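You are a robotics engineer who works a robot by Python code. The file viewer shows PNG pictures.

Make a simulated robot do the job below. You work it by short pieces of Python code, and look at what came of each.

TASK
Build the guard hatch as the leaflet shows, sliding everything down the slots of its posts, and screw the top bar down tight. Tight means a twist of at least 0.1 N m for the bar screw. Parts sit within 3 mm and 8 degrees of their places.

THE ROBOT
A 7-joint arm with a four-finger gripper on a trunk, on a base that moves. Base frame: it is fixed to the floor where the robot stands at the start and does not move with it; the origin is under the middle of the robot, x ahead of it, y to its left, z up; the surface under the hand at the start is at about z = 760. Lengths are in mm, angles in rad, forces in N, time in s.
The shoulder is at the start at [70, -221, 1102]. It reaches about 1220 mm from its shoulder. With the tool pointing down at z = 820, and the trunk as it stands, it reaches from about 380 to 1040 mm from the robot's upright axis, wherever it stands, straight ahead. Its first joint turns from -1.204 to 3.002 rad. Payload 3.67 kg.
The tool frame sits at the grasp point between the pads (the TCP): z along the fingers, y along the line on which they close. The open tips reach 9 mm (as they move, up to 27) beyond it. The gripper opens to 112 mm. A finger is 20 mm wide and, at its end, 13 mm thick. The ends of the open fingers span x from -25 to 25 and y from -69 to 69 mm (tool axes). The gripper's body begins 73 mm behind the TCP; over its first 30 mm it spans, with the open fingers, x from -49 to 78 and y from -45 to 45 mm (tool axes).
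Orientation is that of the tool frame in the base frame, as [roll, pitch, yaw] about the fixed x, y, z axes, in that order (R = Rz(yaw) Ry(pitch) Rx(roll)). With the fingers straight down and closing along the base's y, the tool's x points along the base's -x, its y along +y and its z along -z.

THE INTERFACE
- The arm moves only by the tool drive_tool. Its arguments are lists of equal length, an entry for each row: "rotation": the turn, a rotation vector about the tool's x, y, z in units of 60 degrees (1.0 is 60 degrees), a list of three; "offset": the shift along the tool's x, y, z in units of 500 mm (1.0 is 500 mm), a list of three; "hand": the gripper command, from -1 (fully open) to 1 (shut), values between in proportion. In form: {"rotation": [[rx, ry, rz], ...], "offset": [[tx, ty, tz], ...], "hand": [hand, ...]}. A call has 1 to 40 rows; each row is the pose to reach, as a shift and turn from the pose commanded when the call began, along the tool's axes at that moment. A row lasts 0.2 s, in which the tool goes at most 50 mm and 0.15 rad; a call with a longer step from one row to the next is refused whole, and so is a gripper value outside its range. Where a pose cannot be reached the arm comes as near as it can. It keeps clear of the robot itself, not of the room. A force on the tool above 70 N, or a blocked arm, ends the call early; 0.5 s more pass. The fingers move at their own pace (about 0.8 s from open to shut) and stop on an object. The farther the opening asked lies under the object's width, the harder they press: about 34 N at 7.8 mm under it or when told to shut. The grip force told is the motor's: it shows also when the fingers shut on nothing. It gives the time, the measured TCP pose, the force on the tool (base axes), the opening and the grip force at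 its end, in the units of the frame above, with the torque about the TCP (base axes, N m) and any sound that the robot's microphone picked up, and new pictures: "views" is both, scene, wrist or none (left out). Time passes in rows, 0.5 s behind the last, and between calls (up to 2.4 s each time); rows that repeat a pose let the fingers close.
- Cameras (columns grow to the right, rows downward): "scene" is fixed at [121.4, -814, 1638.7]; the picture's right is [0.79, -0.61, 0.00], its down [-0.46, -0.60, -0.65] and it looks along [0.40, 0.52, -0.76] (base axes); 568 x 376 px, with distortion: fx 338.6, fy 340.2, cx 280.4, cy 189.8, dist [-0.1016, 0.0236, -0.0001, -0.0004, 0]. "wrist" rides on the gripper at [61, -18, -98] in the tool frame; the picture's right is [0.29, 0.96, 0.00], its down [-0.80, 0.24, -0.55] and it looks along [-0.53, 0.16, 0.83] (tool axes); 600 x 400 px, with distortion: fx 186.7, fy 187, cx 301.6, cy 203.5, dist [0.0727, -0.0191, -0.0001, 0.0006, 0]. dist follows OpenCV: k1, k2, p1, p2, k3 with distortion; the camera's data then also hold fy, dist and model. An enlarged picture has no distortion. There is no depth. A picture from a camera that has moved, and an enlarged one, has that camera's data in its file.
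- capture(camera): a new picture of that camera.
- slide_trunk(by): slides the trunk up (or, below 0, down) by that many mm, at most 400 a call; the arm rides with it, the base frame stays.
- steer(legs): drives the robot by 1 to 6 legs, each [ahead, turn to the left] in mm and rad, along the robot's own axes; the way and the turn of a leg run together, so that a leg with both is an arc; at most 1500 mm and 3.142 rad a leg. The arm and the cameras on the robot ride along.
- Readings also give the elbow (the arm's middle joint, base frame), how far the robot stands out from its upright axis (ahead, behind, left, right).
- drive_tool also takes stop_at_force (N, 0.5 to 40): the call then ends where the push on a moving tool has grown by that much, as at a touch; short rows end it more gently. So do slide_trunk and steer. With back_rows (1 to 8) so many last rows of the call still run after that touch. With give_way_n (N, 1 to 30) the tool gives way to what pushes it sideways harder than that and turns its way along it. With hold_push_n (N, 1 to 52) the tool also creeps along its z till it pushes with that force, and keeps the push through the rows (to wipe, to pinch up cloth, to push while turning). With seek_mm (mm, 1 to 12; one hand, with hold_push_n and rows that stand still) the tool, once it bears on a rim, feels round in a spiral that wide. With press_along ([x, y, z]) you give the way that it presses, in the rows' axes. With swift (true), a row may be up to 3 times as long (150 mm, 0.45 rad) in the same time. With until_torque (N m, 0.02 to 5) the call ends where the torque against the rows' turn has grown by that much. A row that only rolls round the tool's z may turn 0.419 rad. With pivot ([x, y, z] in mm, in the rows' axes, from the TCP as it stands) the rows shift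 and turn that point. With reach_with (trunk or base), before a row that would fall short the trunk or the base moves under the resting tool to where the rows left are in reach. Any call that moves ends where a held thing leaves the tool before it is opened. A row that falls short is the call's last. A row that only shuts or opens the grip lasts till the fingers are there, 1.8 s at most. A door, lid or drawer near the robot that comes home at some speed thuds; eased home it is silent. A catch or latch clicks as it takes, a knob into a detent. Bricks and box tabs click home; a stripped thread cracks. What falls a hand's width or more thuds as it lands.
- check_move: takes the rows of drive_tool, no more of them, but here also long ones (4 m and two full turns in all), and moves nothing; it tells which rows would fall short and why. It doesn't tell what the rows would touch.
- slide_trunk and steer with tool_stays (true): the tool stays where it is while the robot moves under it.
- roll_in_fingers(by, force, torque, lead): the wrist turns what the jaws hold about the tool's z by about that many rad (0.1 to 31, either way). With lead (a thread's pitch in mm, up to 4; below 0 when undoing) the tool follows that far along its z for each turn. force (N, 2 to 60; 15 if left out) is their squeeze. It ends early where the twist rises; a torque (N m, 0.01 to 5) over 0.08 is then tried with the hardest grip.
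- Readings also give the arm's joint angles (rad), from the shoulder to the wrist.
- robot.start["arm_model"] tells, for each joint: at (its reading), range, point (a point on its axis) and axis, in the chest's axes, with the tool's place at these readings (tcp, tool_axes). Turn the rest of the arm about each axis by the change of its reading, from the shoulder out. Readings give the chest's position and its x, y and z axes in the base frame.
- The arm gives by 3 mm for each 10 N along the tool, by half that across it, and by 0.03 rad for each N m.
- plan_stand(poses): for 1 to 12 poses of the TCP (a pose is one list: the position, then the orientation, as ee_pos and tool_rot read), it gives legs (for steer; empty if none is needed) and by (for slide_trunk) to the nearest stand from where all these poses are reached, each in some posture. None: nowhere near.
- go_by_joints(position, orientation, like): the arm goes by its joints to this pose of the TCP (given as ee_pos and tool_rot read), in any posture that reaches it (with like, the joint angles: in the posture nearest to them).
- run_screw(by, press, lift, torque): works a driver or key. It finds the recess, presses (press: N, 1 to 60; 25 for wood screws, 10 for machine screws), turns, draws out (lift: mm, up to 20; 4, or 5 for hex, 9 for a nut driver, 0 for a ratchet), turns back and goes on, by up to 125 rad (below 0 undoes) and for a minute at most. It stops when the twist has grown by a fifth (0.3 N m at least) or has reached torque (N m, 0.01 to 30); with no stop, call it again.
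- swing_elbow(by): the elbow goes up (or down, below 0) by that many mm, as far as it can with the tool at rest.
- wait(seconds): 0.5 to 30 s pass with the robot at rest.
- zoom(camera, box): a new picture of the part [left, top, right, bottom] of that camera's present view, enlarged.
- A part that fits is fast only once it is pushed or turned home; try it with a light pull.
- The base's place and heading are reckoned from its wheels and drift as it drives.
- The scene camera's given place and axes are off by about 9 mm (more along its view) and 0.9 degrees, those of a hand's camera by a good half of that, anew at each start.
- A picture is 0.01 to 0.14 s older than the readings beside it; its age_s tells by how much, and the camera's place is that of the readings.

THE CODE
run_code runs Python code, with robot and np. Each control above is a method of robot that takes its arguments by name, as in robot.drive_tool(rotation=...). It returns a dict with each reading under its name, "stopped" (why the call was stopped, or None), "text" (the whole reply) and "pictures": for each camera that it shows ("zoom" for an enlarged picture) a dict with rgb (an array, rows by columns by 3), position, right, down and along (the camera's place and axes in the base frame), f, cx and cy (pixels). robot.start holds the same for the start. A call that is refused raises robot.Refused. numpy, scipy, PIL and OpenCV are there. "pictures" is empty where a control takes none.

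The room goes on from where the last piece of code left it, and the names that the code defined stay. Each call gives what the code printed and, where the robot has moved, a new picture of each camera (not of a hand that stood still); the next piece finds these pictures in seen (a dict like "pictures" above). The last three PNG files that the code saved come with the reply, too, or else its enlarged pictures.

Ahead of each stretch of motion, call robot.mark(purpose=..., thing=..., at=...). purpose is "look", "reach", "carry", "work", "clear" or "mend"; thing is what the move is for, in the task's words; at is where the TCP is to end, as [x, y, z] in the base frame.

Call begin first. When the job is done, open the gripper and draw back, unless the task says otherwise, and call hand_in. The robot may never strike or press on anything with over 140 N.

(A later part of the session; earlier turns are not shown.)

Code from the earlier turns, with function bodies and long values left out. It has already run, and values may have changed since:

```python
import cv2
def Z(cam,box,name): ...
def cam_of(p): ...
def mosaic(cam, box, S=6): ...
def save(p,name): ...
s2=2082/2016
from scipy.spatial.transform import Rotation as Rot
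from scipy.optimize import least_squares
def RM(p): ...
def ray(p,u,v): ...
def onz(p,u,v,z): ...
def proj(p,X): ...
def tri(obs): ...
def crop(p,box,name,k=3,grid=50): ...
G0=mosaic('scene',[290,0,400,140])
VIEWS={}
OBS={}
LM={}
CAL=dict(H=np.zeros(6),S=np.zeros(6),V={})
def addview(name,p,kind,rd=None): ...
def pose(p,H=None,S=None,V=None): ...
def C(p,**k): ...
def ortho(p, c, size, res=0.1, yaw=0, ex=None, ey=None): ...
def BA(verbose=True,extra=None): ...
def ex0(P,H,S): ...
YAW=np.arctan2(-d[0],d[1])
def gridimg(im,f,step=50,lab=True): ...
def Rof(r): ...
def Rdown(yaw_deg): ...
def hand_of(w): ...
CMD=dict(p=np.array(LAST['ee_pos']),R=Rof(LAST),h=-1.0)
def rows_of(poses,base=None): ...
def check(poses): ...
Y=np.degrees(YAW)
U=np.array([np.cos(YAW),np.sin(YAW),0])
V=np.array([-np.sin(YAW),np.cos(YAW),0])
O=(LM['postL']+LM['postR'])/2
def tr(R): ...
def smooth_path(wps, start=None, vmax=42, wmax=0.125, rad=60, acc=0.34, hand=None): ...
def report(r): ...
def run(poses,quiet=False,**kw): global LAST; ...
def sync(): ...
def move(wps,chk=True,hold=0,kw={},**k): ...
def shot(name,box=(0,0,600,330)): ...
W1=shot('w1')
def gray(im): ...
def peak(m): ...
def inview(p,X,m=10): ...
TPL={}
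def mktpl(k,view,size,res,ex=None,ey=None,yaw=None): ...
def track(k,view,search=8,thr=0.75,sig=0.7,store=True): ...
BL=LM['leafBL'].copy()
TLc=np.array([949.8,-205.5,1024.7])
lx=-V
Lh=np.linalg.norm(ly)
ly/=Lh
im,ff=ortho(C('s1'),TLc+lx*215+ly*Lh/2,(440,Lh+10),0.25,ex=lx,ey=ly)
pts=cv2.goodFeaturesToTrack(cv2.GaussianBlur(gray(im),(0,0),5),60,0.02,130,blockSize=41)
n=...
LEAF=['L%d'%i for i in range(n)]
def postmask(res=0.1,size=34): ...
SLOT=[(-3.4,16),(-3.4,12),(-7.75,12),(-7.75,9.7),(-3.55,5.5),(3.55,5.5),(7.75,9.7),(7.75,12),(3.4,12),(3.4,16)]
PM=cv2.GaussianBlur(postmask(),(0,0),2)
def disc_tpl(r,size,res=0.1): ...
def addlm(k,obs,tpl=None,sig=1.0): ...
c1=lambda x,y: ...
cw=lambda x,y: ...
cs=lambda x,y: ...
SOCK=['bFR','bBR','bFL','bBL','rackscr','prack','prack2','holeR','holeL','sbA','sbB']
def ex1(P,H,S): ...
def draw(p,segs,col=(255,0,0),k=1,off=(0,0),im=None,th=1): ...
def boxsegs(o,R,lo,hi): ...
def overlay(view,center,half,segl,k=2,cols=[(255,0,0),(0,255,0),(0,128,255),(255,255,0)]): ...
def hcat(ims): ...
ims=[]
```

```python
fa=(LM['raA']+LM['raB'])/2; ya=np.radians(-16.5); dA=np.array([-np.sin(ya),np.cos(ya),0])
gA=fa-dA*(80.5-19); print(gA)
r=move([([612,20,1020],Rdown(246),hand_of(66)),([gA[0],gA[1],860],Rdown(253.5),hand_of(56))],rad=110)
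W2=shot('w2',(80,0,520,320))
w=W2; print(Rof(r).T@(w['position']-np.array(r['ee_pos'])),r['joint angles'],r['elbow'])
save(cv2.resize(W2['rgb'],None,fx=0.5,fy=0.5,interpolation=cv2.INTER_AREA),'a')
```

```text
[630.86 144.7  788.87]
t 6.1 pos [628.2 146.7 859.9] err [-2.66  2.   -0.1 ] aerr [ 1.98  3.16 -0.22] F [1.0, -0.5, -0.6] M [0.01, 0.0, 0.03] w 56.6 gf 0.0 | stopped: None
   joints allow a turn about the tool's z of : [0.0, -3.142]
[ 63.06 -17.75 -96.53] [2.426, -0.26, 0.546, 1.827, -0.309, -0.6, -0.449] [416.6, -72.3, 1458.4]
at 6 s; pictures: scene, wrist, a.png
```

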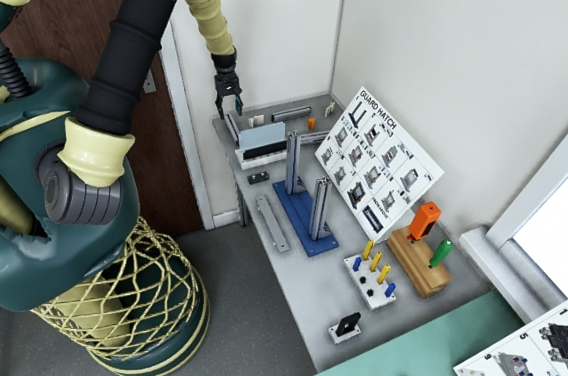

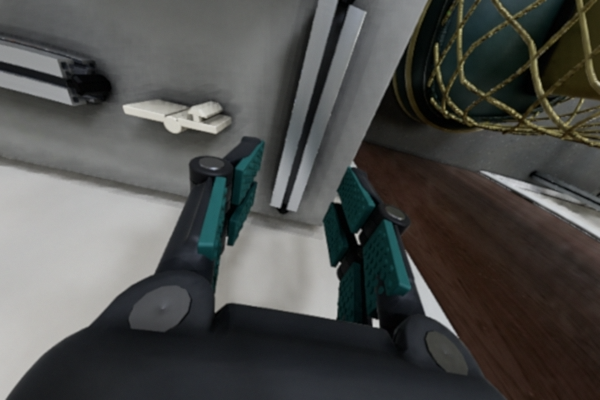

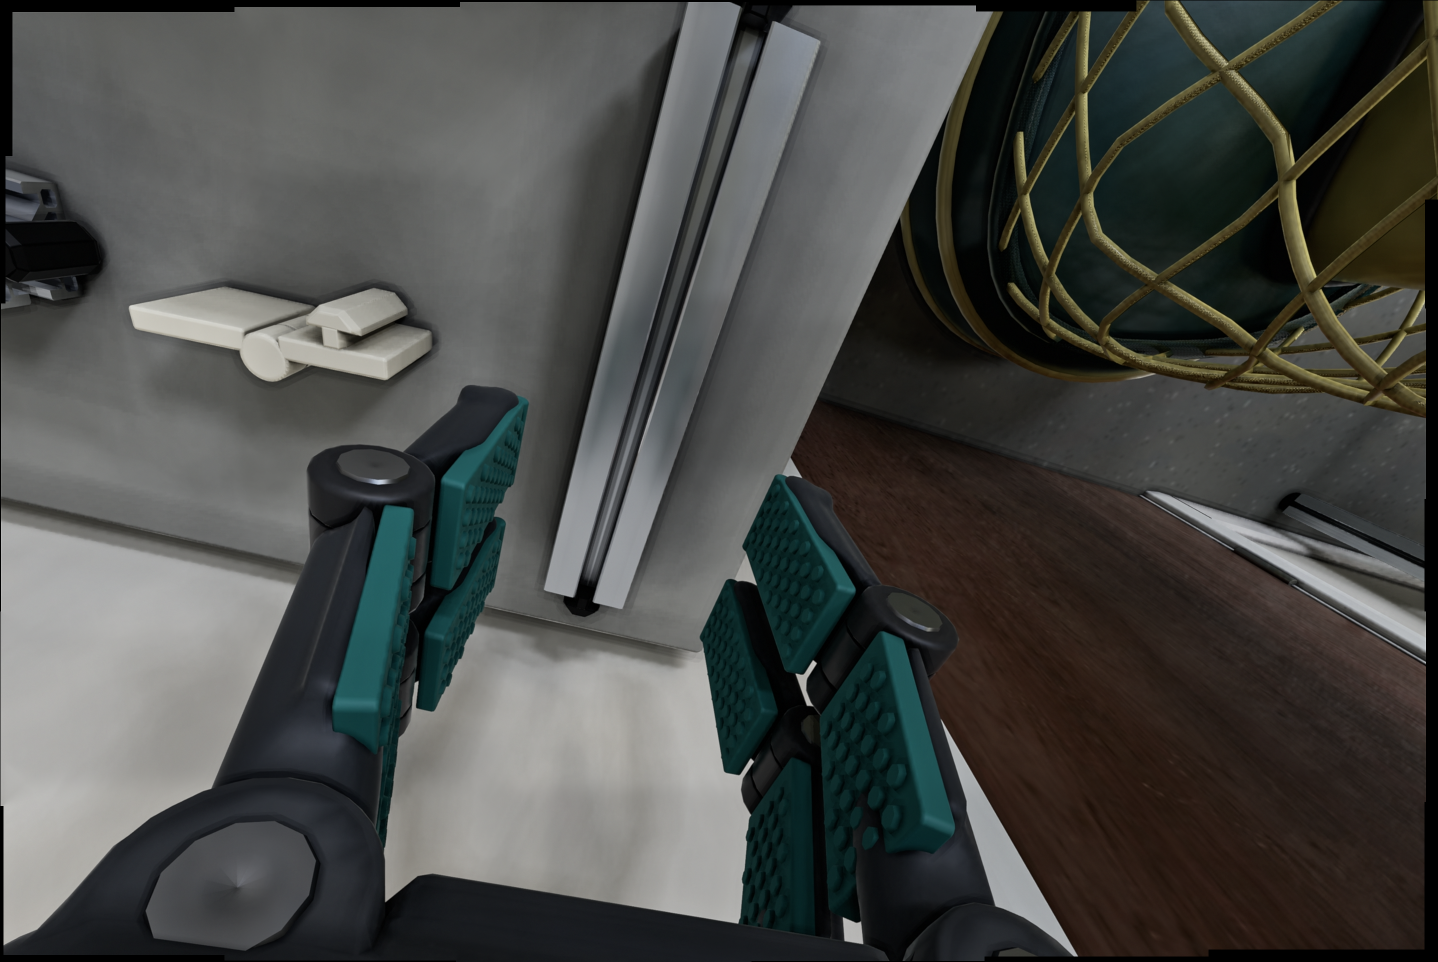

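```python
c2=lambda x,y:(x*2+0.5,y*2+0.5)
OBS['w2','raA']=(*c2(544.5,591),2); OBS['w2','raB']=(*c2(622,609),2); OBS['w2','pin1']=(*c2(265,357),2)
so=BA(extra=ex1)
for k in('raA','raB','pin1','postL','postR'): print(k,LM[k])
p=C('w2')
im,ff=ortho(p,[625,126,LM['raA'][2]],(200,50),0.12,np.radians(-16.5)); 
im2,ff2=ortho(p,LM['pin1'],(80,40),0.06,np.radians(-16.5+90))
save(gridimg(im,ff),'a'); save(gridimg(im2,ff2),'b'); print(ff(0,0),ff2(0,0))
for v in('w0','w1','w2'):
    q=VIEWS[v]; print(q['Rt'].T@(q['position']-q['tcp']),Rot.from_matrix(RM(q)@q['Rt']).as_rotvec()*1e3)
```

```text
H [ 4.89 -0.61 -0.21 -6.81 -6.23 -8.83] sd [1.08 2.24 3.2  1.79 2.   3.06]
S [  7.65   1.95  -7.26  -1.06   4.51 -20.98] sd [1.79 3.03 4.02 1.59 1.77 3.07]
s0  n 19 rms 0.48 {}
s1  n 53 rms 0.09 {}
w0 [ 0.1   0.08 -0.12 -1.21 -1.33  0.86] n 71 rms 0.23 {}
w1 [-0.24 -0.28 -0.15 -0.24  1.81 -1.16] n 39 rms 0.29 {}
w2 [ 0.12  0.21  0.28  0.18 -0.31  0.33] n 3 rms 0.96 {}
raA [657.25 197.07 789.78]
raB [628.92 205.03 789.78]
pin1 [722.65 114.89 800.9 ]
postL [ 609.96 -258.6  1017.86]
postR [ 559.7  -443.27 1017.97]
[677.32 214.75 789.78] [690.01 145.4  800.9 ]
[ 62.69 -20.79 -98.23] [  504.6    370.05 -1240.65]
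[ 61.92 -19.03 -97.3 ] [  503.05   375.26 -1238.78]
[ 63.06 -17.75 -96.53] [  503.17   375.99 -1239.35]
at 6 s; pictures: a.png, b.png
```

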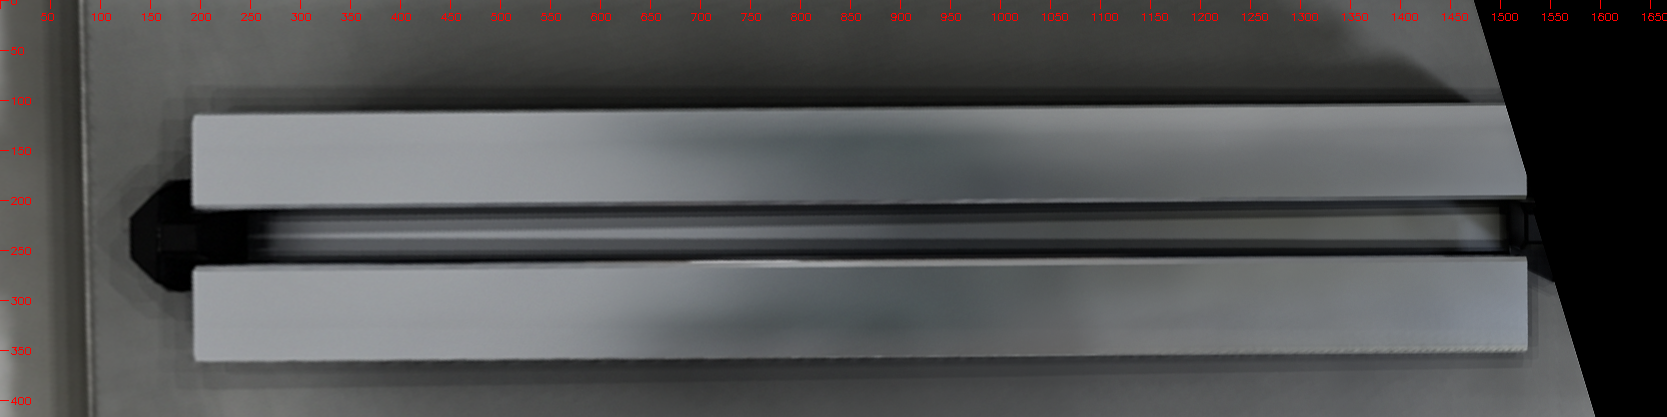

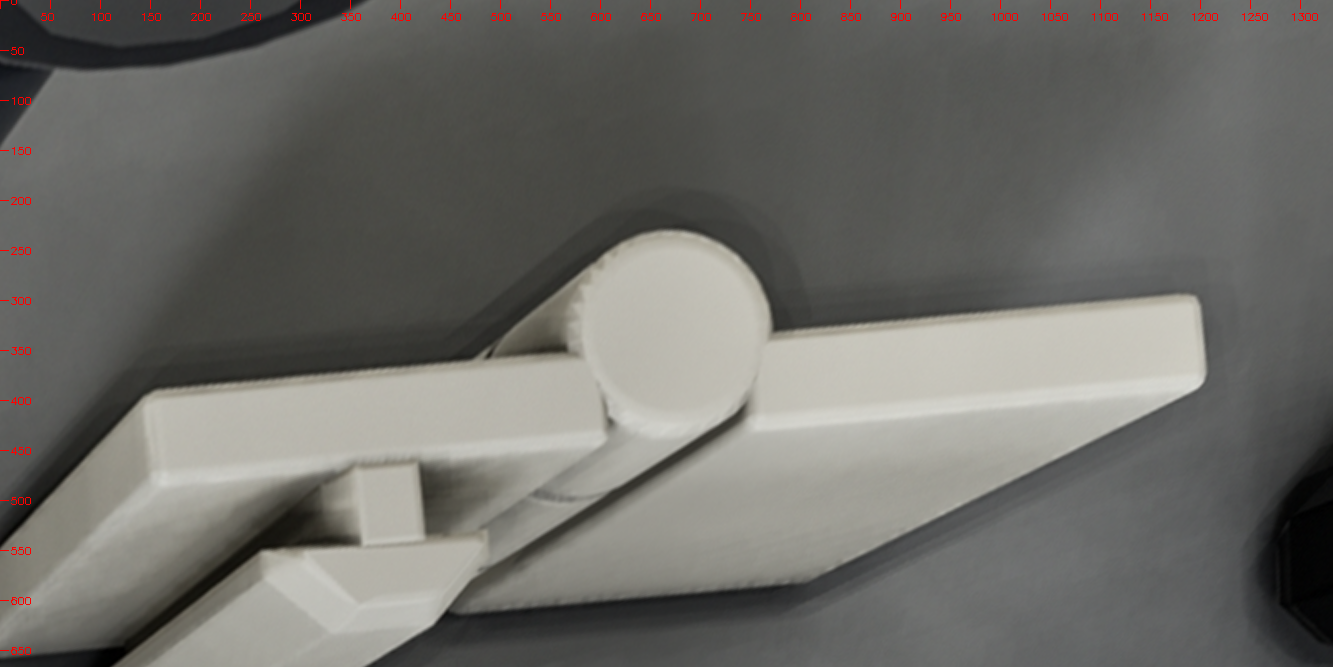

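```python
def handeye():
    Rs=[];ts=[]
    for v,q in VIEWS.items():
        if q['kind']=='w':
            Rs.append(RM(q)@q['Rt']); ts.append(q['Rt'].T@(np.array(q['position'])-q['tcp']))
    return Rot.from_matrix(np.array(Rs)).mean().as_matrix(),np.mean(ts,axis=0)
def toolcam(v):
    # picture with its calibrated pose given in the tool frame
    R,t=handeye(); d=CAL['H']; t=t+R.T@d[:3]; R=Rot.from_rotvec(d[3:]*1e-3).as_matrix().T@R
    q=dict(VIEWS[v] if isinstance(v,str) else v); q.update(position=t,right=R[0],down=R[1],along=R[2]); return q
def toolpose(v):
    q=toolcam(v); c=C(v); Rt=RM(c).T@RM(q); return c['position']-Rt@q['position'],Rt
def onplane(p,u,v,X,n):
    o,d=ray(p,u,v); return o+d*np.dot(np.array(X)-o,n)/np.dot(d,n)
q=toolcam('w2'); print(q['position'],toolpose('w2')[0],CMD['p'])
imL,fL=ortho(q,[0,-28.3,0],(70,80),0.1,ex=np.array([-1.,0,0]),ey=np.array([0,0,1.]))
imR,fR=ortho(q,[0,28.3,0],(70,80),0.1,ex=np.array([-1.,0,0]),ey=np.array([0,0,1.]))
save(hcat([gridimg(imL,0),gridimg(imR,0)]),'a')
print(ff(192,237),ff(1527,227))
```

```text
[ 64.57 -14.69 -97.19] [627.   146.92 859.42] [630.86 144.7  860.  ]
[643.51 200.74 789.78] [599.16  46.8  789.78]
at 6 s; pictures: a.png
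```

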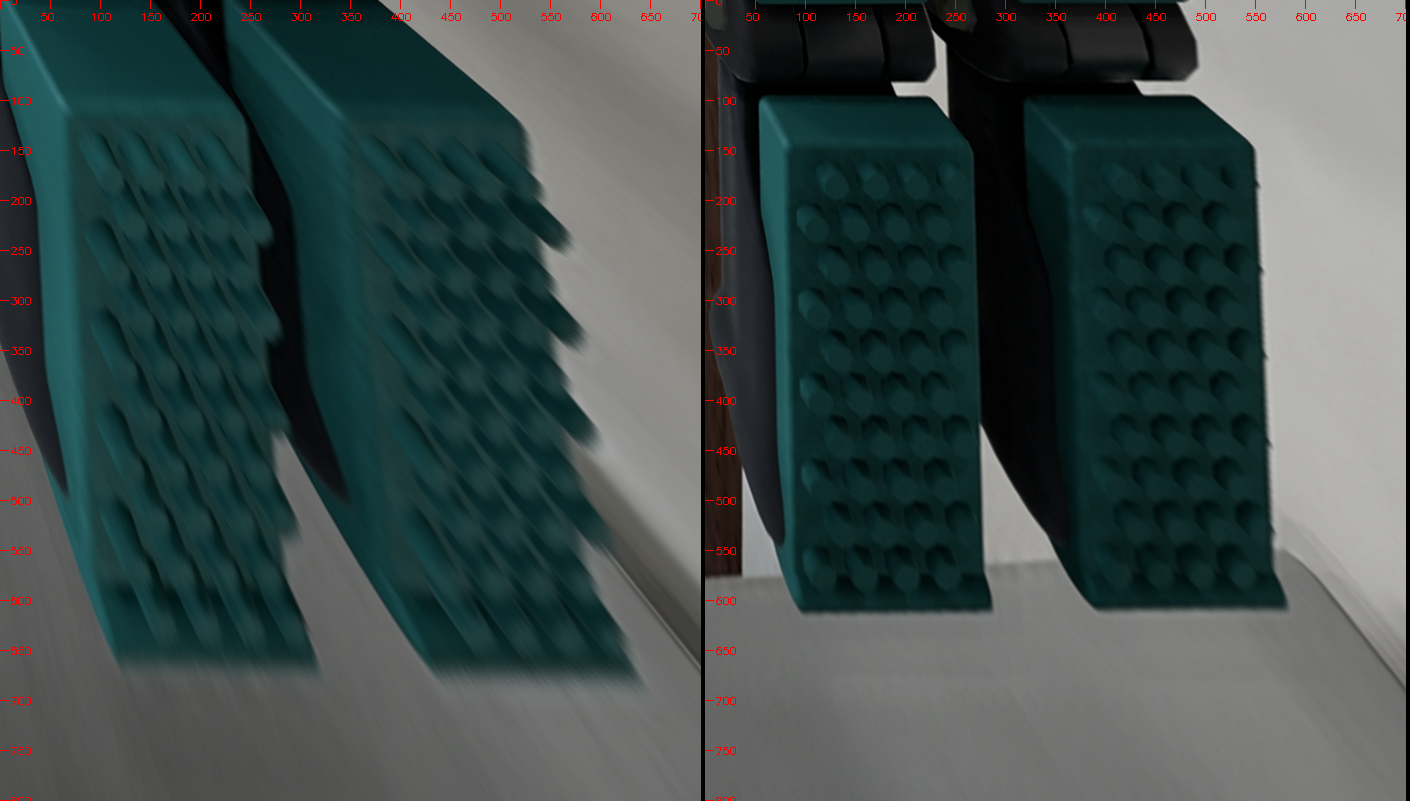

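```python
ims=[]
for v,wd in(('w0',112),('w1',80)):
    q=toolcam(v)
    for sg in(-1,1):
        ims.append(gridimg(ortho(q,[0,sg*wd/2,-10],(64,80),0.14,ex=np.array([-1.,0,0]),ey=np.array([0,0,1.]))[0],0))
save(hcat(ims),'a'); print([i.shape for i in ims])
```

```text
[(571, 457, 3), (571, 457, 3), (571, 457, 3), (571, 457, 3)]
at 6 s; pictures: a.png
```

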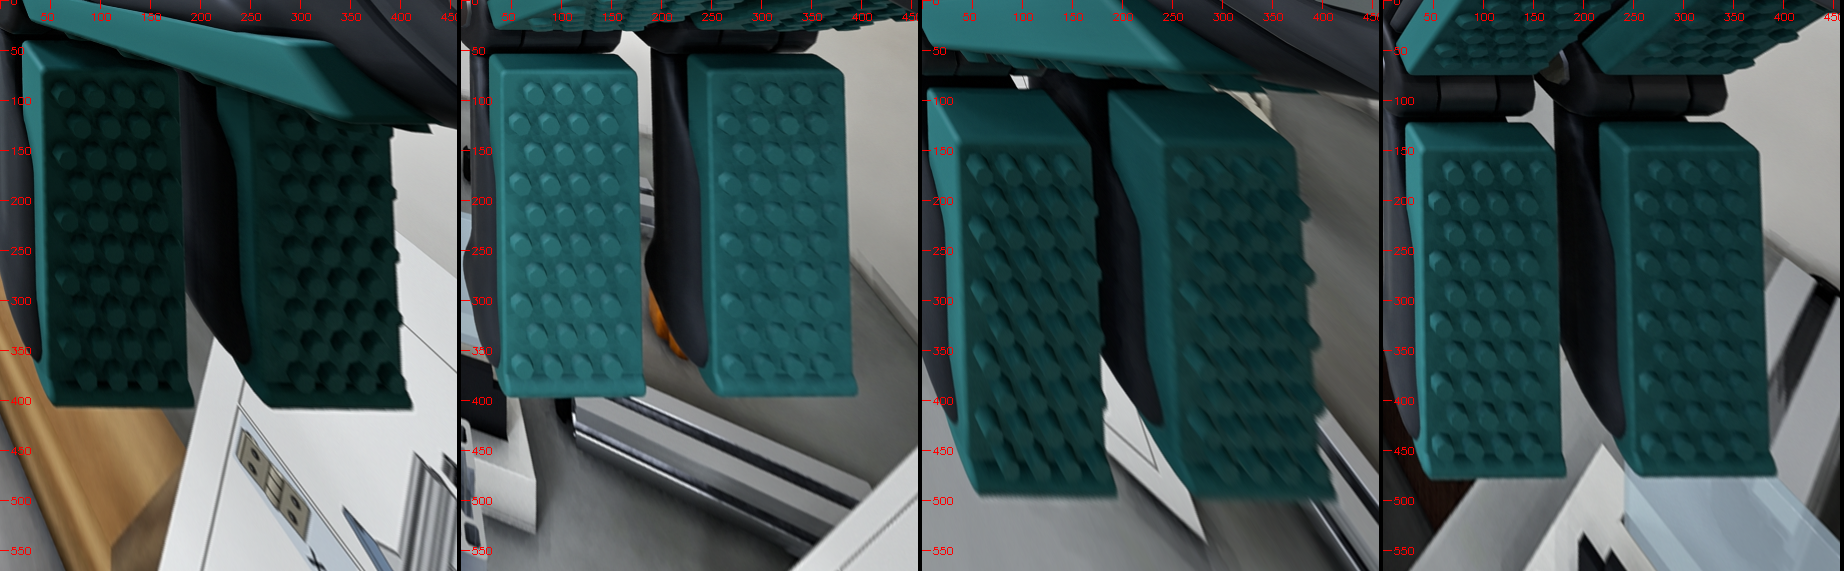

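```python
def campos(H):
    R,t=handeye(); return t+R.T@H[:3]
def ex2(P,H,S):
    t=campos(H); return np.r_[ex1(P,H,S),(t[0]-63.2)/0.6,(t[1]+14.7)/0.6,(t[2]+96)/1.5]
so=BA(extra=ex2)
def resync(v):
    p,R=toolpose(v); print('resync dp',p-CMD['p'],'da',Rot.from_matrix(R@CMD['R'].T).as_rotvec()*1e3); CMD.update(p=p,R=R)
fa=(LM['raA']+LM['raB'])/2; ya=np.radians(-16.07); dA=np.array([-np.sin(ya),np.cos(ya),0]); print(fa,campos(CAL['H']))
resync('w2')
gA=fa-dA*(80.1-19); gA[2]=fa[2]-0.5; RA=Rdown(270-16.07)
robot.mark(purpose='reach',thing='first rail',at=gA.tolist())
ps=smooth_path([(gA+[0,0,30],RA,hand_of(52)),(gA,RA,hand_of(48))],vmax=25)
ps+=[(gA,RA,hand_of(48)),(gA,RA,1.0),(gA,RA,1.0)]
r=run(ps)
W3=shot('w3',(160,0,440,320)); save(cv2.resize(W3['rgb'],None,fx=0.5,fy=0.5,interpolation=cv2.INTER_AREA),'a')
print(toolpose('w3')[0])
```

```text
H [ 4.54 -0.39  1.18 -6.58 -5.2  -9.29] sd [0.53 0.89 1.2  1.78 1.78 2.78]
S [  8.87   2.55  -7.39  -1.     3.42 -21.35] sd [1.48 1.93 2.52 1.58 1.44 2.82]
s0  n 19 rms 0.50 {}
s1  n 53 rms 0.10 {}
w0 [ 0.    0.23 -0.05 -1.3  -1.23  0.93] n 71 rms 0.23 {}
w1 [-0.1  -0.51 -0.21 -0.03  1.66 -1.21] n 39 rms 0.28 {}
w2 [ 0.08  0.23  0.27  0.23 -0.26  0.32] n 3 rms 0.91 {}
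[643.23 202.29 788.33] [ 63.55 -14.75 -96.16]
resync dp [-3.89  2.24 -0.6 ] da [ 3.13  1.07 -0.34]
t 8.2 pos [628.3 143.5 788.7] err [ 1.99 -0.08  0.87] aerr [-3.05  0.26  0.27] F [-0.5, 0.2, 0.1] M [0.16, -0.03, 0.06] w 29.9 gf 33.8 | stopped: None
   mean force : [-0.05, -0.14, 0.21]
   joints allow a turn about the tool's z of : [0.0, -3.142]
[627.45 142.5  789.58]
at 8 s; pictures: scene, wrist, a.png
```

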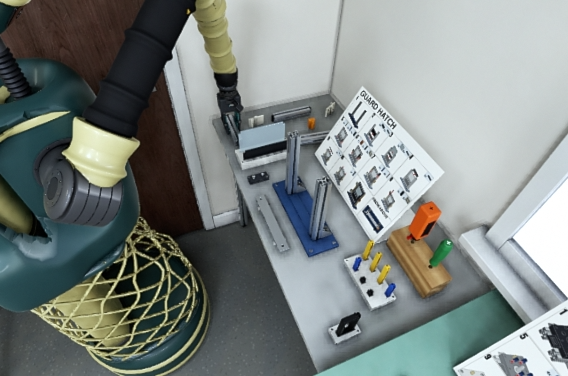

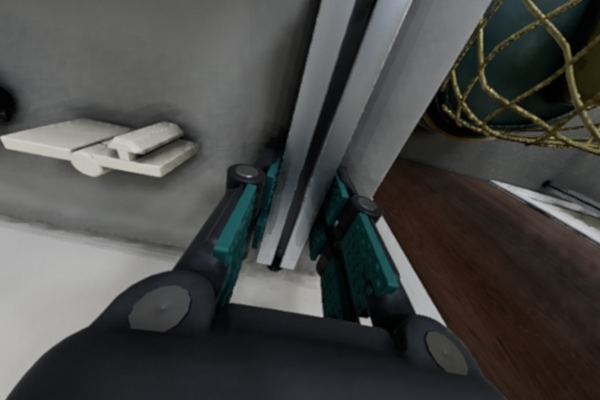

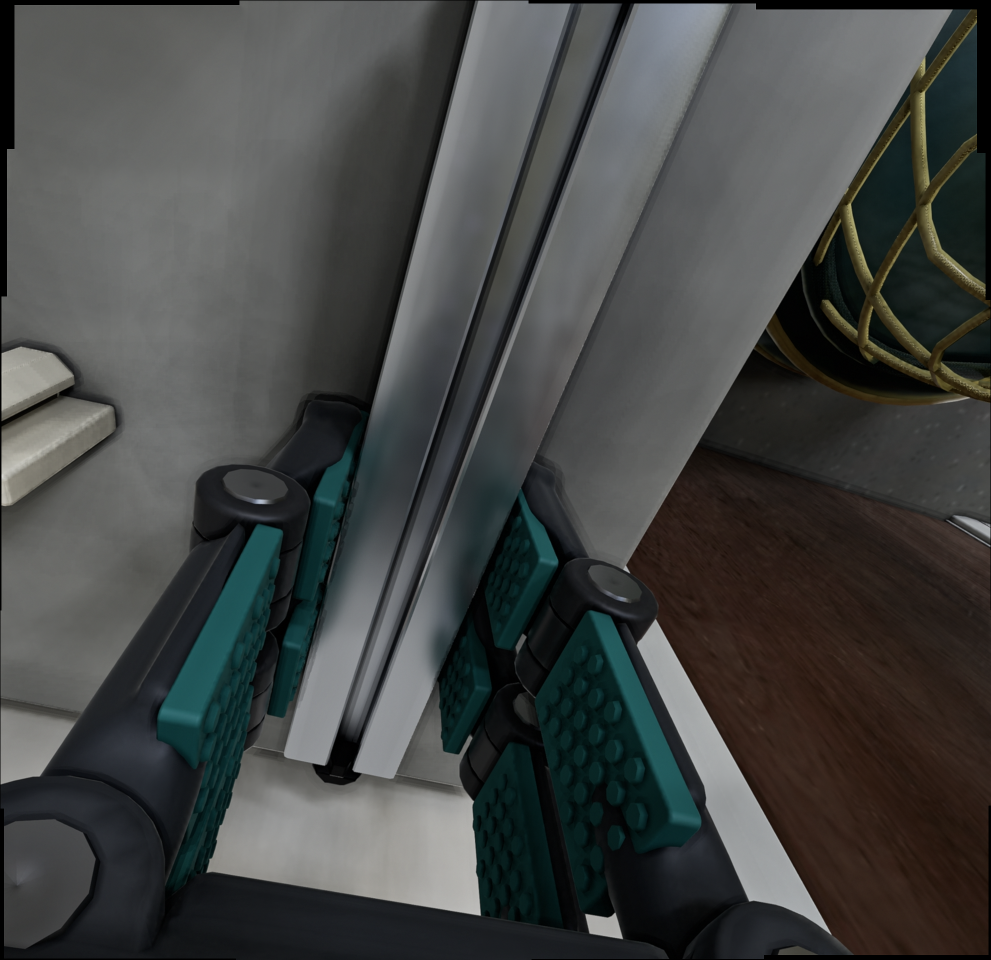

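```python
def frame():
    global YAW,U,V,O,Y
    d=LM['postL']-LM['postR']; YAW=np.arctan2(-d[0],d[1]); Y=np.degrees(YAW)
    U=np.array([np.cos(YAW),np.sin(YAW),0]); V=np.array([-np.sin(YAW),np.cos(YAW),0]); O=(LM['postL']+LM['postR'])/2
    print('frame',O,round(Y,3),round(np.linalg.norm(d),2))
frame()
tg=O+19*V+[0,0,31+18]
robot.mark(purpose='carry',thing='first rail',at=(O+19*V+[0,0,-215]).tolist())
r=move([(gA+[0,0,175],RA),([612,-70,1078],Rdown(270+Y)),(tg+[0,0,10],Rdown(270+Y)),(tg,Rdown(270+Y))],rad=[50,60,10],vmax=38)
W4=shot('w4',(0,0,520,320)); save(cv2.resize(W4['rgb'],None,fx=0.5,fy=0.5,interpolation=cv2.INTER_AREA),'a')
S4=addview('s4',mosaic('scene',[262,85,360,210]),'s'); save(S4,'b')
print(toolpose('w4')[0],r['joint angles'])
```

```text
frame [ 585.63 -350.47 1016.37] -15.165 191.82
t 13.4 pos [ 594.4 -333.1 1067.6] err [ 3.8  -0.97  2.23] aerr [-1.78  1.09  2.48] F [-0.2, 0.1, -1.4] M [0.06, 0.0, -0.01] w 29.9 gf 33.9 | stopped: None
   joints allow a turn about the tool's z of : [3.316, -2.443]
[ 592.39 -331.67 1065.57] [2.915, 0.527, 0.119, 2.087, -0.667, -0.979, -0.89]
at 13 s; pictures: scene, wrist, a.png, b.png
```

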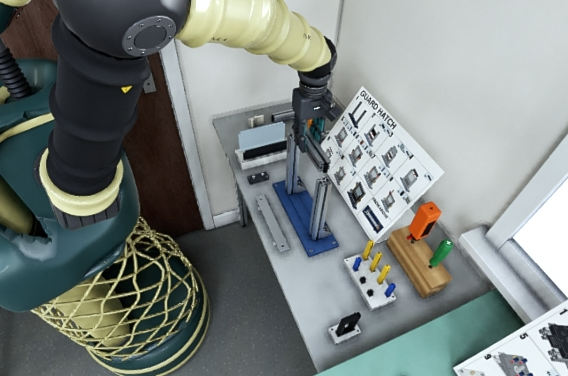

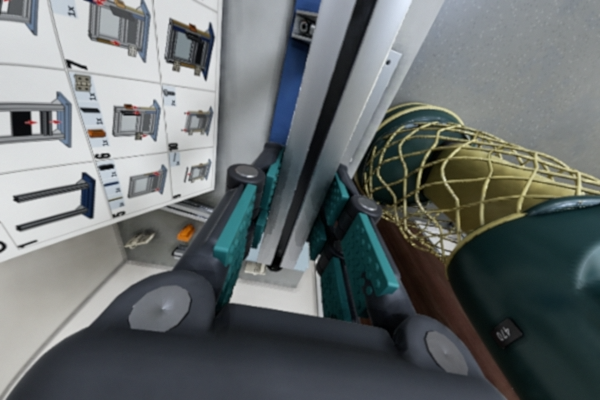

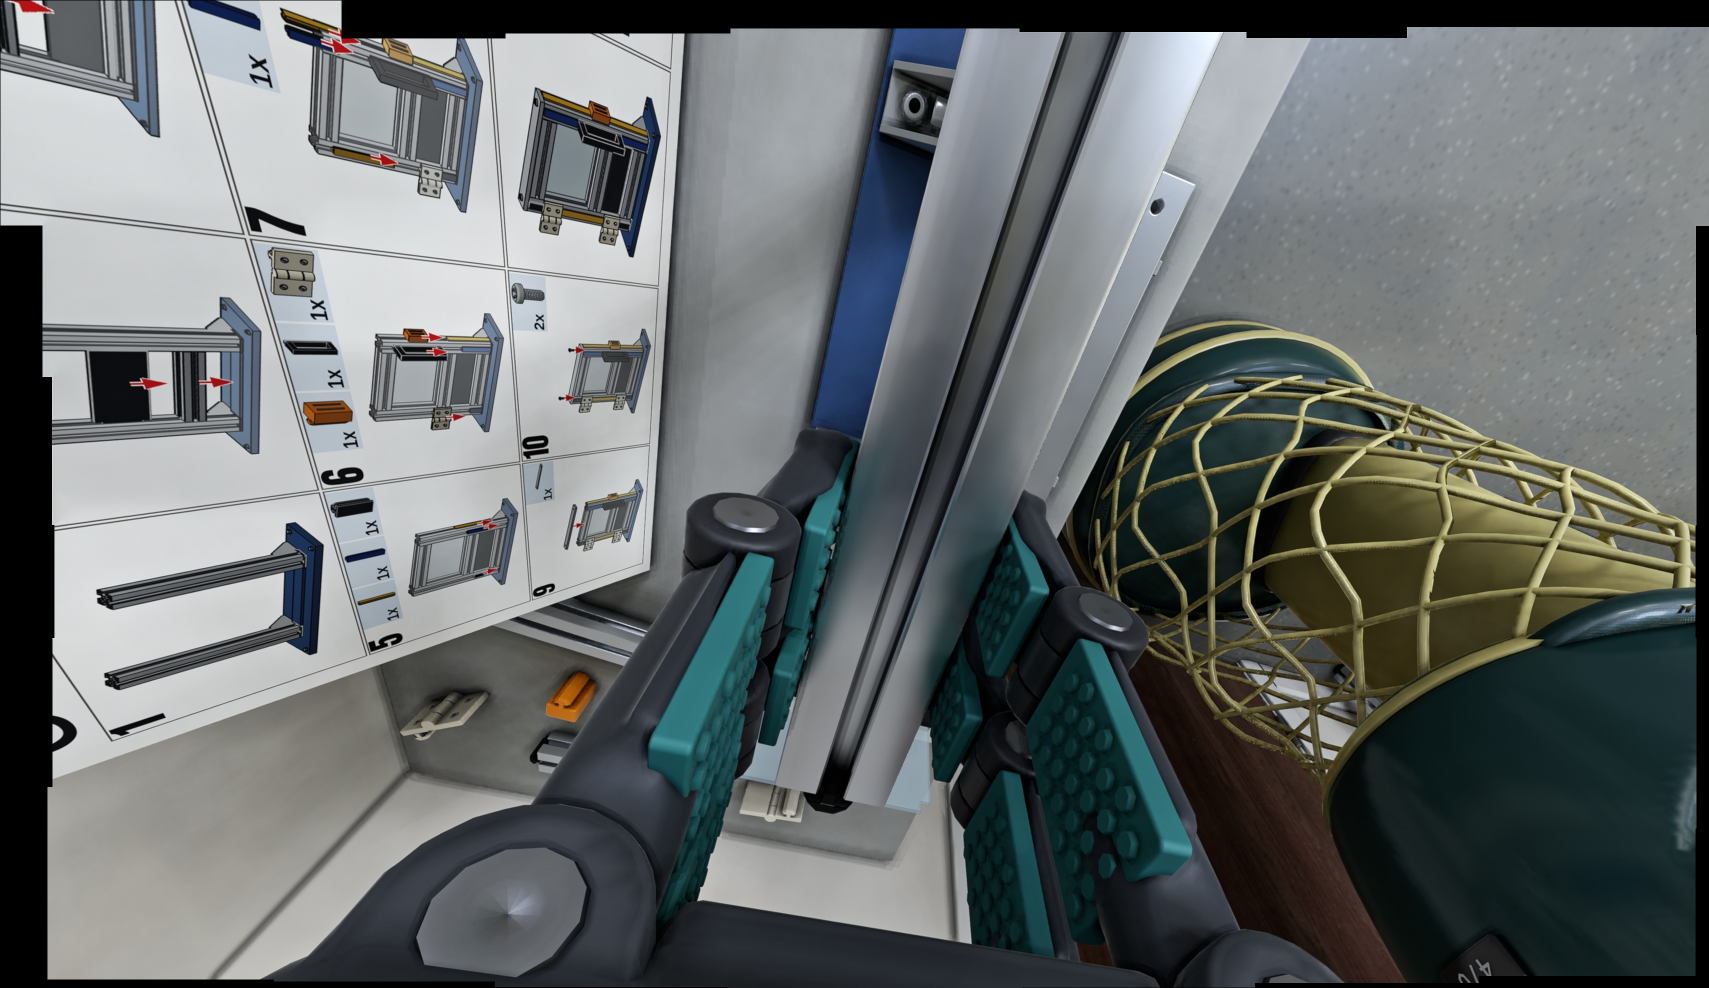

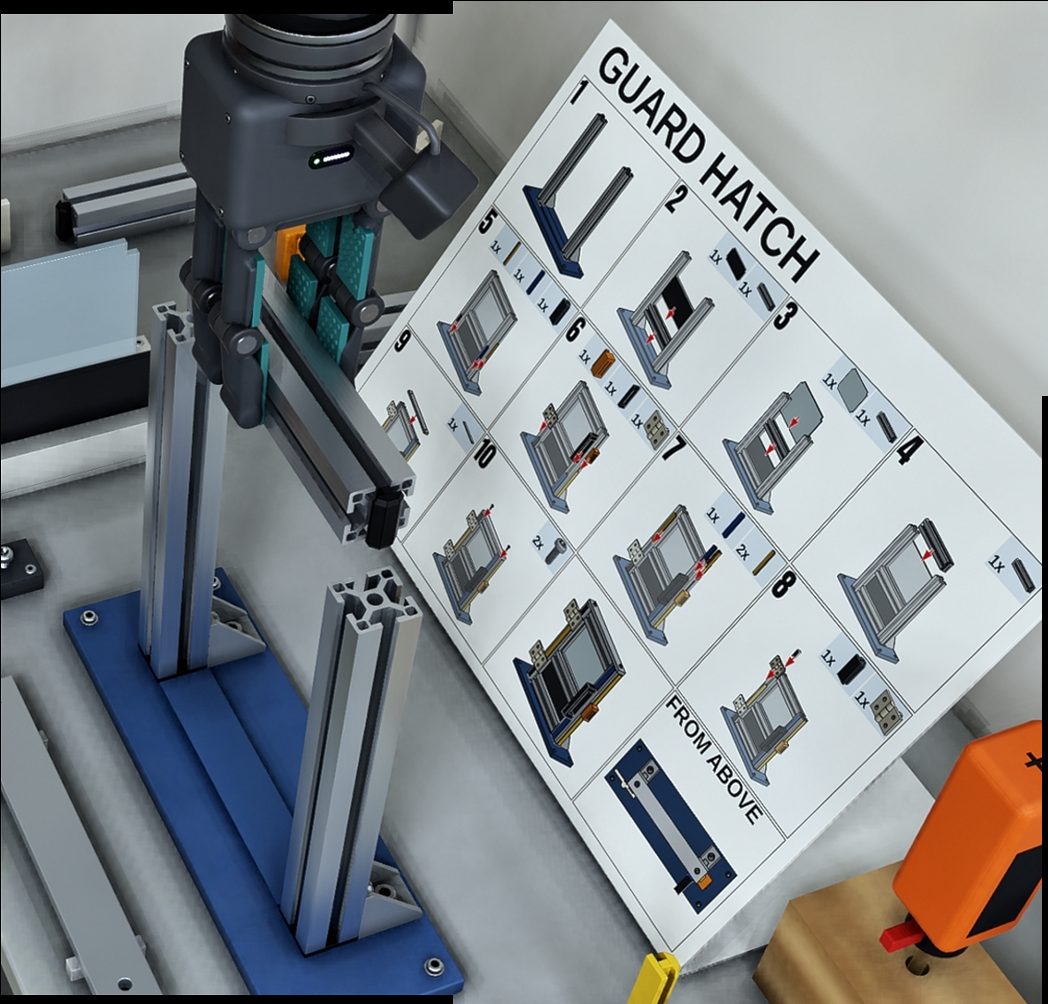

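```python
from scipy.ndimage import map_coordinates,gaussian_filter
def trackall(v,keys=None,search=8):
    n=0
    for k in LEAF:
        if any((vv,k) in OBS for vv in VIEWS if vv!=v) and track(k,v,search,0.8,0.6) is not None: n+=1
    got=[k for k in (keys or []) if track(k,v,4,0.7 if k[:4]!='post' else 0.6,0.7) is not None]
    print(v,'leaf',n,got)
trackall('w4',['holeR'])
so=BA(extra=ex2); frame()
def edgepts(p,a,b,n=20,srch=6,pol=0,thr=2.0,g=None):
    if 'sm' not in p: p['sm']=gaussian_filter(p['rgb'].astype(np.float32),(0.8,0.8,0))
    sm=p['sm']; out=[]
    A,B=proj(p,np.array([a,b])); t=(B-A)/np.linalg.norm(B-A); nn=np.array([-t[1],t[0]])
    ss=np.arange(-srch,srch+0.01,0.25)
    for f in (np.arange(n)+0.5)/n:
        q=proj(p,np.array(a)+(np.array(b)-np.array(a))*f)[0]
        if not(srch+4<q[0]<sm.shape[1]-srch-4 and srch+4<q[1]<sm.shape[0]-srch-4): continue
        pts=q+ss[:,None,None]*nn+np.arange(-2,3)[None,:,None]*t
        pr=np.stack([map_coordinates(sm[...,c],[pts[...,1],pts[...,0]],order=1).mean(1) for c in range(3)],1)
        if pr.max(1).min()<1: continue
        gr=np.gradient(pr,0.25,axis=0); m=np.linalg.norm(gr,axis=1)/3**.5 if pol==0 else pol*gr.mean(1)
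        m=gaussian_filter(m,1.5); i=int(np.argmax(m))
        if i in(0,len(ss)-1) or m[i]<thr: continue
        d=(m[i-1]-m[i+1])/(2*(m[i-1]-2*m[i]+m[i+1])); out.append(q+(ss[i]+0.25*d)*nn)
    return np.array(out).reshape(-1,2)
def fitpose(items,o,R,prior=(5,5,5,50,50,50),srchs=(14,8,4,3),pts=[],verbose=True):
    # items: (picture,[(a,b,n,pol)]) in part coordinates ; pts: (picture,X,u,v,sigma)
    x=np.zeros(6)
    def P(x): return o+x[:3],Rot.from_rotvec(x[3:]*1e-3).as_matrix()@R
    for sr in srchs:
        oo,RR=P(x); D=[]
        for p,segs in items:
            for a,b,n,pol in segs:
                e=edgepts(p,oo+RR@np.array(a,float),oo+RR@np.array(b,float),n,sr,pol)
                D.append((p,np.array(a,float),np.array(b,float),e))
        def f(x,det=False):
            oo,RR=P(x); r=[]
            for p,a,b,e in D:
                A,B=proj(p,np.array([oo+RR@a,oo+RR@b])); t=(B-A)/np.linalg.norm(B-A); r.append((e-A)@np.array([-t[1],t[0]]))
            for p,X,u,v,sg in pts: r.append((proj(p,oo+RR@np.array(X,float))[0]-[u,v])/sg)
            return r if det else np.r_[np.concatenate(r),x/np.array(prior)]
        so=least_squares(f,x,loss='cauchy',f_scale=1.0); x=so.x
    if verbose: print('fit',x,'res',[(len(r),round(float(np.median(r)),1)) if len(r) else None for r in f(x,True)])
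    return P(x)
def tsegs(o,R,segs): return [(o+R@np.array(s_[0],float),o+R@np.array(s_[1],float)) for s_ in segs]
# rail frame: origin top centre, axes as the tool's
RAILW=[((-78,-14.9,0.4),(-15,-14.9,0.4),12,0),((20,-14.9,0.4),(60,-14.9,0.4),10,0),((-78,14.75,0.25),(-15,14.75,0.25),12,0),((20,14.75,0.25),(60,14.75,0.25),10,0),
       ((-78,-3.4,0.2),(60,-3.4,0.2),20,0),((-78,3.4,0.2),(60,3.4,0.2),20,0),((-80,-14,0),(-80,-5,0),8,0),((-80,5,0),(-80,14,0),8,0)]
q=toolcam('w4'); ro,rR=fitpose([(q,RAILW)],np.array([19,0,1.]),np.eye(3),srchs=(10,6,4,3)); print(ro,Rot.from_matrix(rR).as_rotvec()*1e3)
tp,tR=toolpose('w4'); wo,wR=tp+tR@ro,tR@rR
def rel(X): d=np.array(X)-O; return np.array([d@U,d@V,d[2]])
for xx in(-80,80): print(rel(wo+wR@[xx,0,30]))
def profile(o,ex,ey):
    segs=[]
    for a in range(4):
        Q=np.linalg.matrix_power(np.array([[0,-1],[1,0]]),a); P=np.array([(-15,15),(-3.4,15)]+SLOT[1:-1]+[(3.4,15),(15,15)])@Q
        segs+=[(o+ex*P[i,0]+ey*P[i,1],o+ex*P[i+1,0]+ey*P[i+1,1]) for i in range(len(P)-1)]
    return segs
def postsegs(): return profile(LM['postL'],U,V)+profile(LM['postR'],U,V)
i1=overlay(q,np.array([0,0,0.]),(35,95),[tsegs(ro,rR,RAILW)],0.55)
i2=overlay('s4',LM['postR']+[0,0,25]+10*V,(35,50),[postsegs(),profile(wo+wR@[80,0,15],wR[:,1],wR[:,2])],3.5)
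i3=overlay('s4',LM['postL']+[0,0,15]-10*V,(35,50),[postsegs(),boxsegs(wo,wR,[-80,-15,0],[80,15,30])],3.5)
save(hcat([i1,i2,i3]),'a')
```

```text
w4 leaf 28 ['holeR']
H [ 4.45 -2.14 -0.23 -6.62 -9.19 -4.99] sd [0.49 0.96 1.22 1.38 1.67 2.23]
S [  4.59   3.1   -7.43  -1.74   7.16 -17.22] sd [1.47 1.77 2.46 1.38 1.46 2.17]
s0  n 19 rms 0.49 {}
s1  n 53 rms 0.14 {}
w0 [-0.11  0.2  -0.48 -1.12 -0.49  1.13] n 71 rms 0.25 {}
w1 [-0.98  0.24 -0.57 -0.27  3.22 -0.79] n 39 rms 0.32 {}
w2 [ 0.11  0.14  0.18  0.14 -0.22  0.19] n 3 rms 0.71 {}
w4 [ 0.99 -0.77  1.44  1.99 -1.14 -0.63] n 29 rms 0.35 {}
frame [ 583.77 -351.89 1016.54] -15.495 191.47
fit [-1.18 -0.11 -1.37 -2.97 25.6   1.99] res [(10, 0.3), (10, -0.1), (3, -0.1), (10, -0.2), (20, -0.1), (16, 0.1), (8, -0.0), (8, -0.0)]
[17.82 -0.11 -0.37] [-2.97 25.6   1.99]
[ 3.73 82.7  18.79]
[  4.6  -77.25  22.91]
at 13 s; pictures: a.png
```

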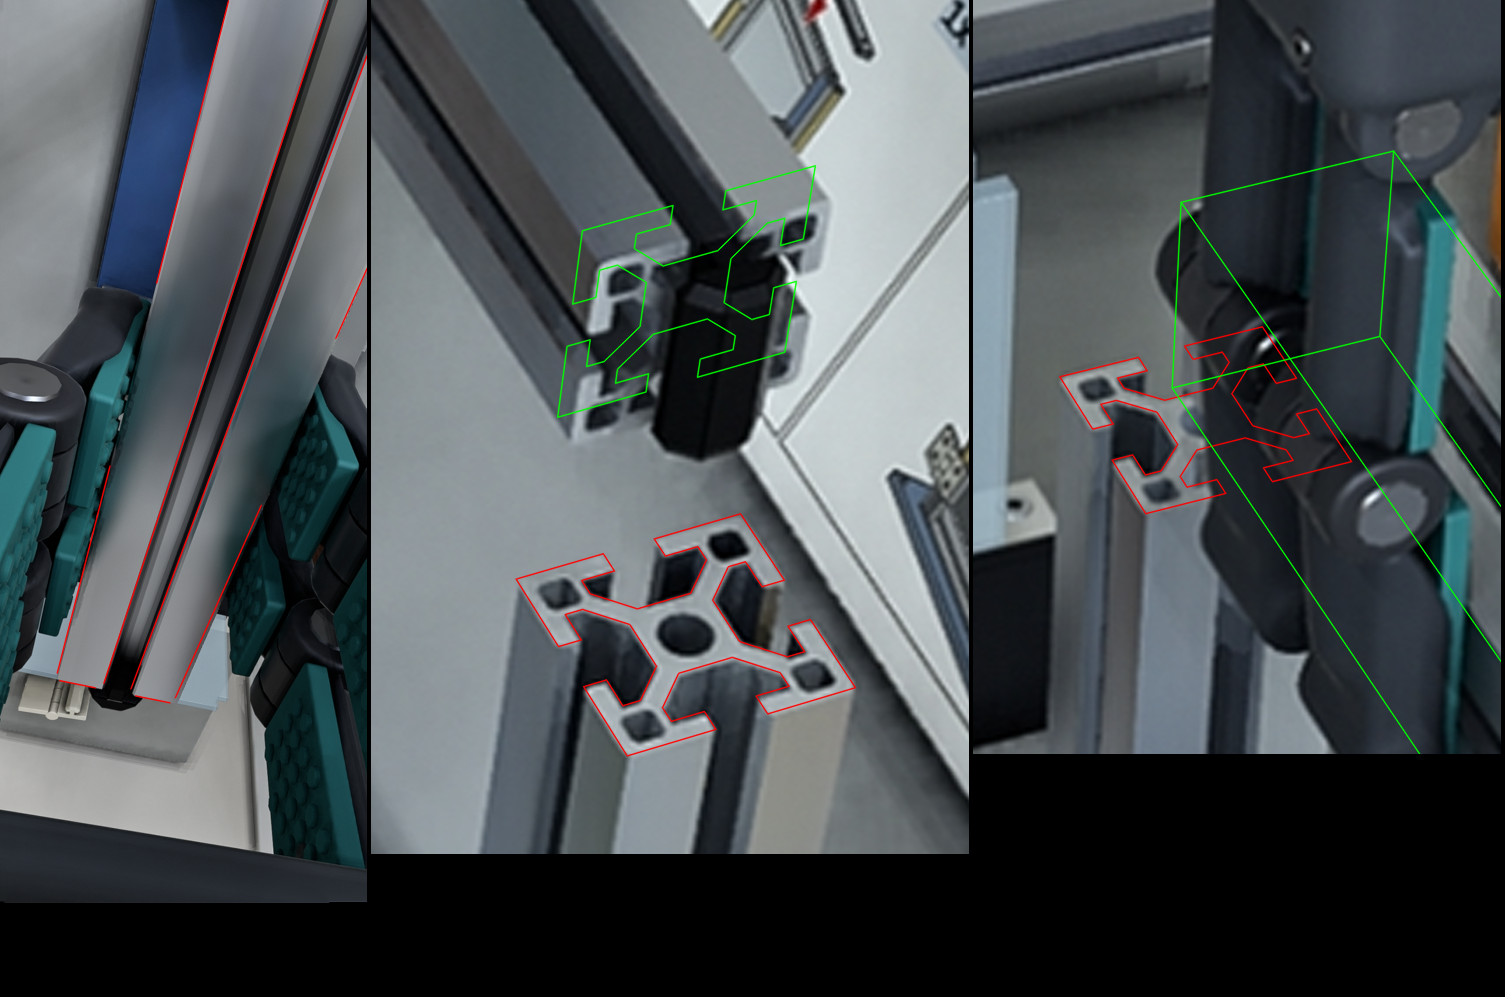

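```python
SV=np.array([.8,.8,.8,2,2,2])
so=BA(extra=ex2); frame()
def endface(view,o,R,search=6):
    p=C(view); c=o+R@[80,0,15]
    im,f=ortho(p,c,34+2*search,0.1,ex=R[:,1]*-1,ey=R[:,2])
    n=PM.shape[0]; m=np.ones((n,n),np.float32); xs=(np.arange(n)-(n-1)/2)*0.1
    m[:,(xs>-7.5)&(xs<13)]=0; m[np.abs(xs)>15.5,:]=0; m[:,np.abs(xs)>15.5]=0; m[np.ix_(xs<-8,(xs>6)&(xs<15.5))]=1
    mm=cv2.matchTemplate(gray(im),PM,cv2.TM_CCOEFF_NORMED,mask=m); x,y,sc=peak(mm)
    X=f(x+(n-1)/2,y+(n-1)/2); return proj(p,X)[0],sc
q=toolcam('w4'); tp,tR=toolpose('w4')
uv,sc=endface('s4',tp+tR@[18,0,1],tR); print(uv,sc)
q3=toolcam('w3')
ims=[gridimg(ortho(qq,[10,0,1],(160,44),0.1,ex=np.array([-1.,0,0]),ey=np.array([0,-1.,0]))[0],0) for qq in(q3,q)]
save(np.vstack(ims),'a')
```

```text
H [ 3.92 -0.87  0.6  -7.12 -7.58 -5.9 ] sd [0.56 0.99 1.23 1.69 2.13 3.01]
S [  6.14   2.96  -6.68  -0.98   5.71 -18.15] sd [2.03 2.02 3.17 1.55 1.89 2.9 ]
s0  n 19 rms 0.48 {}
s1  n 53 rms 0.13 {}
w0 [-0.6   0.96 -0.74 -1.21 -0.35  1.1 ] n 71 rms 0.23 {}
w1 [-1.02  0.01 -0.76 -0.37  2.43 -0.99] n 39 rms 0.31 {}
w2 [ 0.18  0.31  0.34  0.14 -0.16  0.16] n 3 rms 0.56 {}
w4 [ 1.92 -1.47  1.34  2.71 -1.2  -0.34] n 29 rms 0.32 {}
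frame [ 584.82 -350.79 1016.2 ] -15.4 191.64
[377.94 509.97] 0.5662104487419128
at 13 s; pictures: a.png
```

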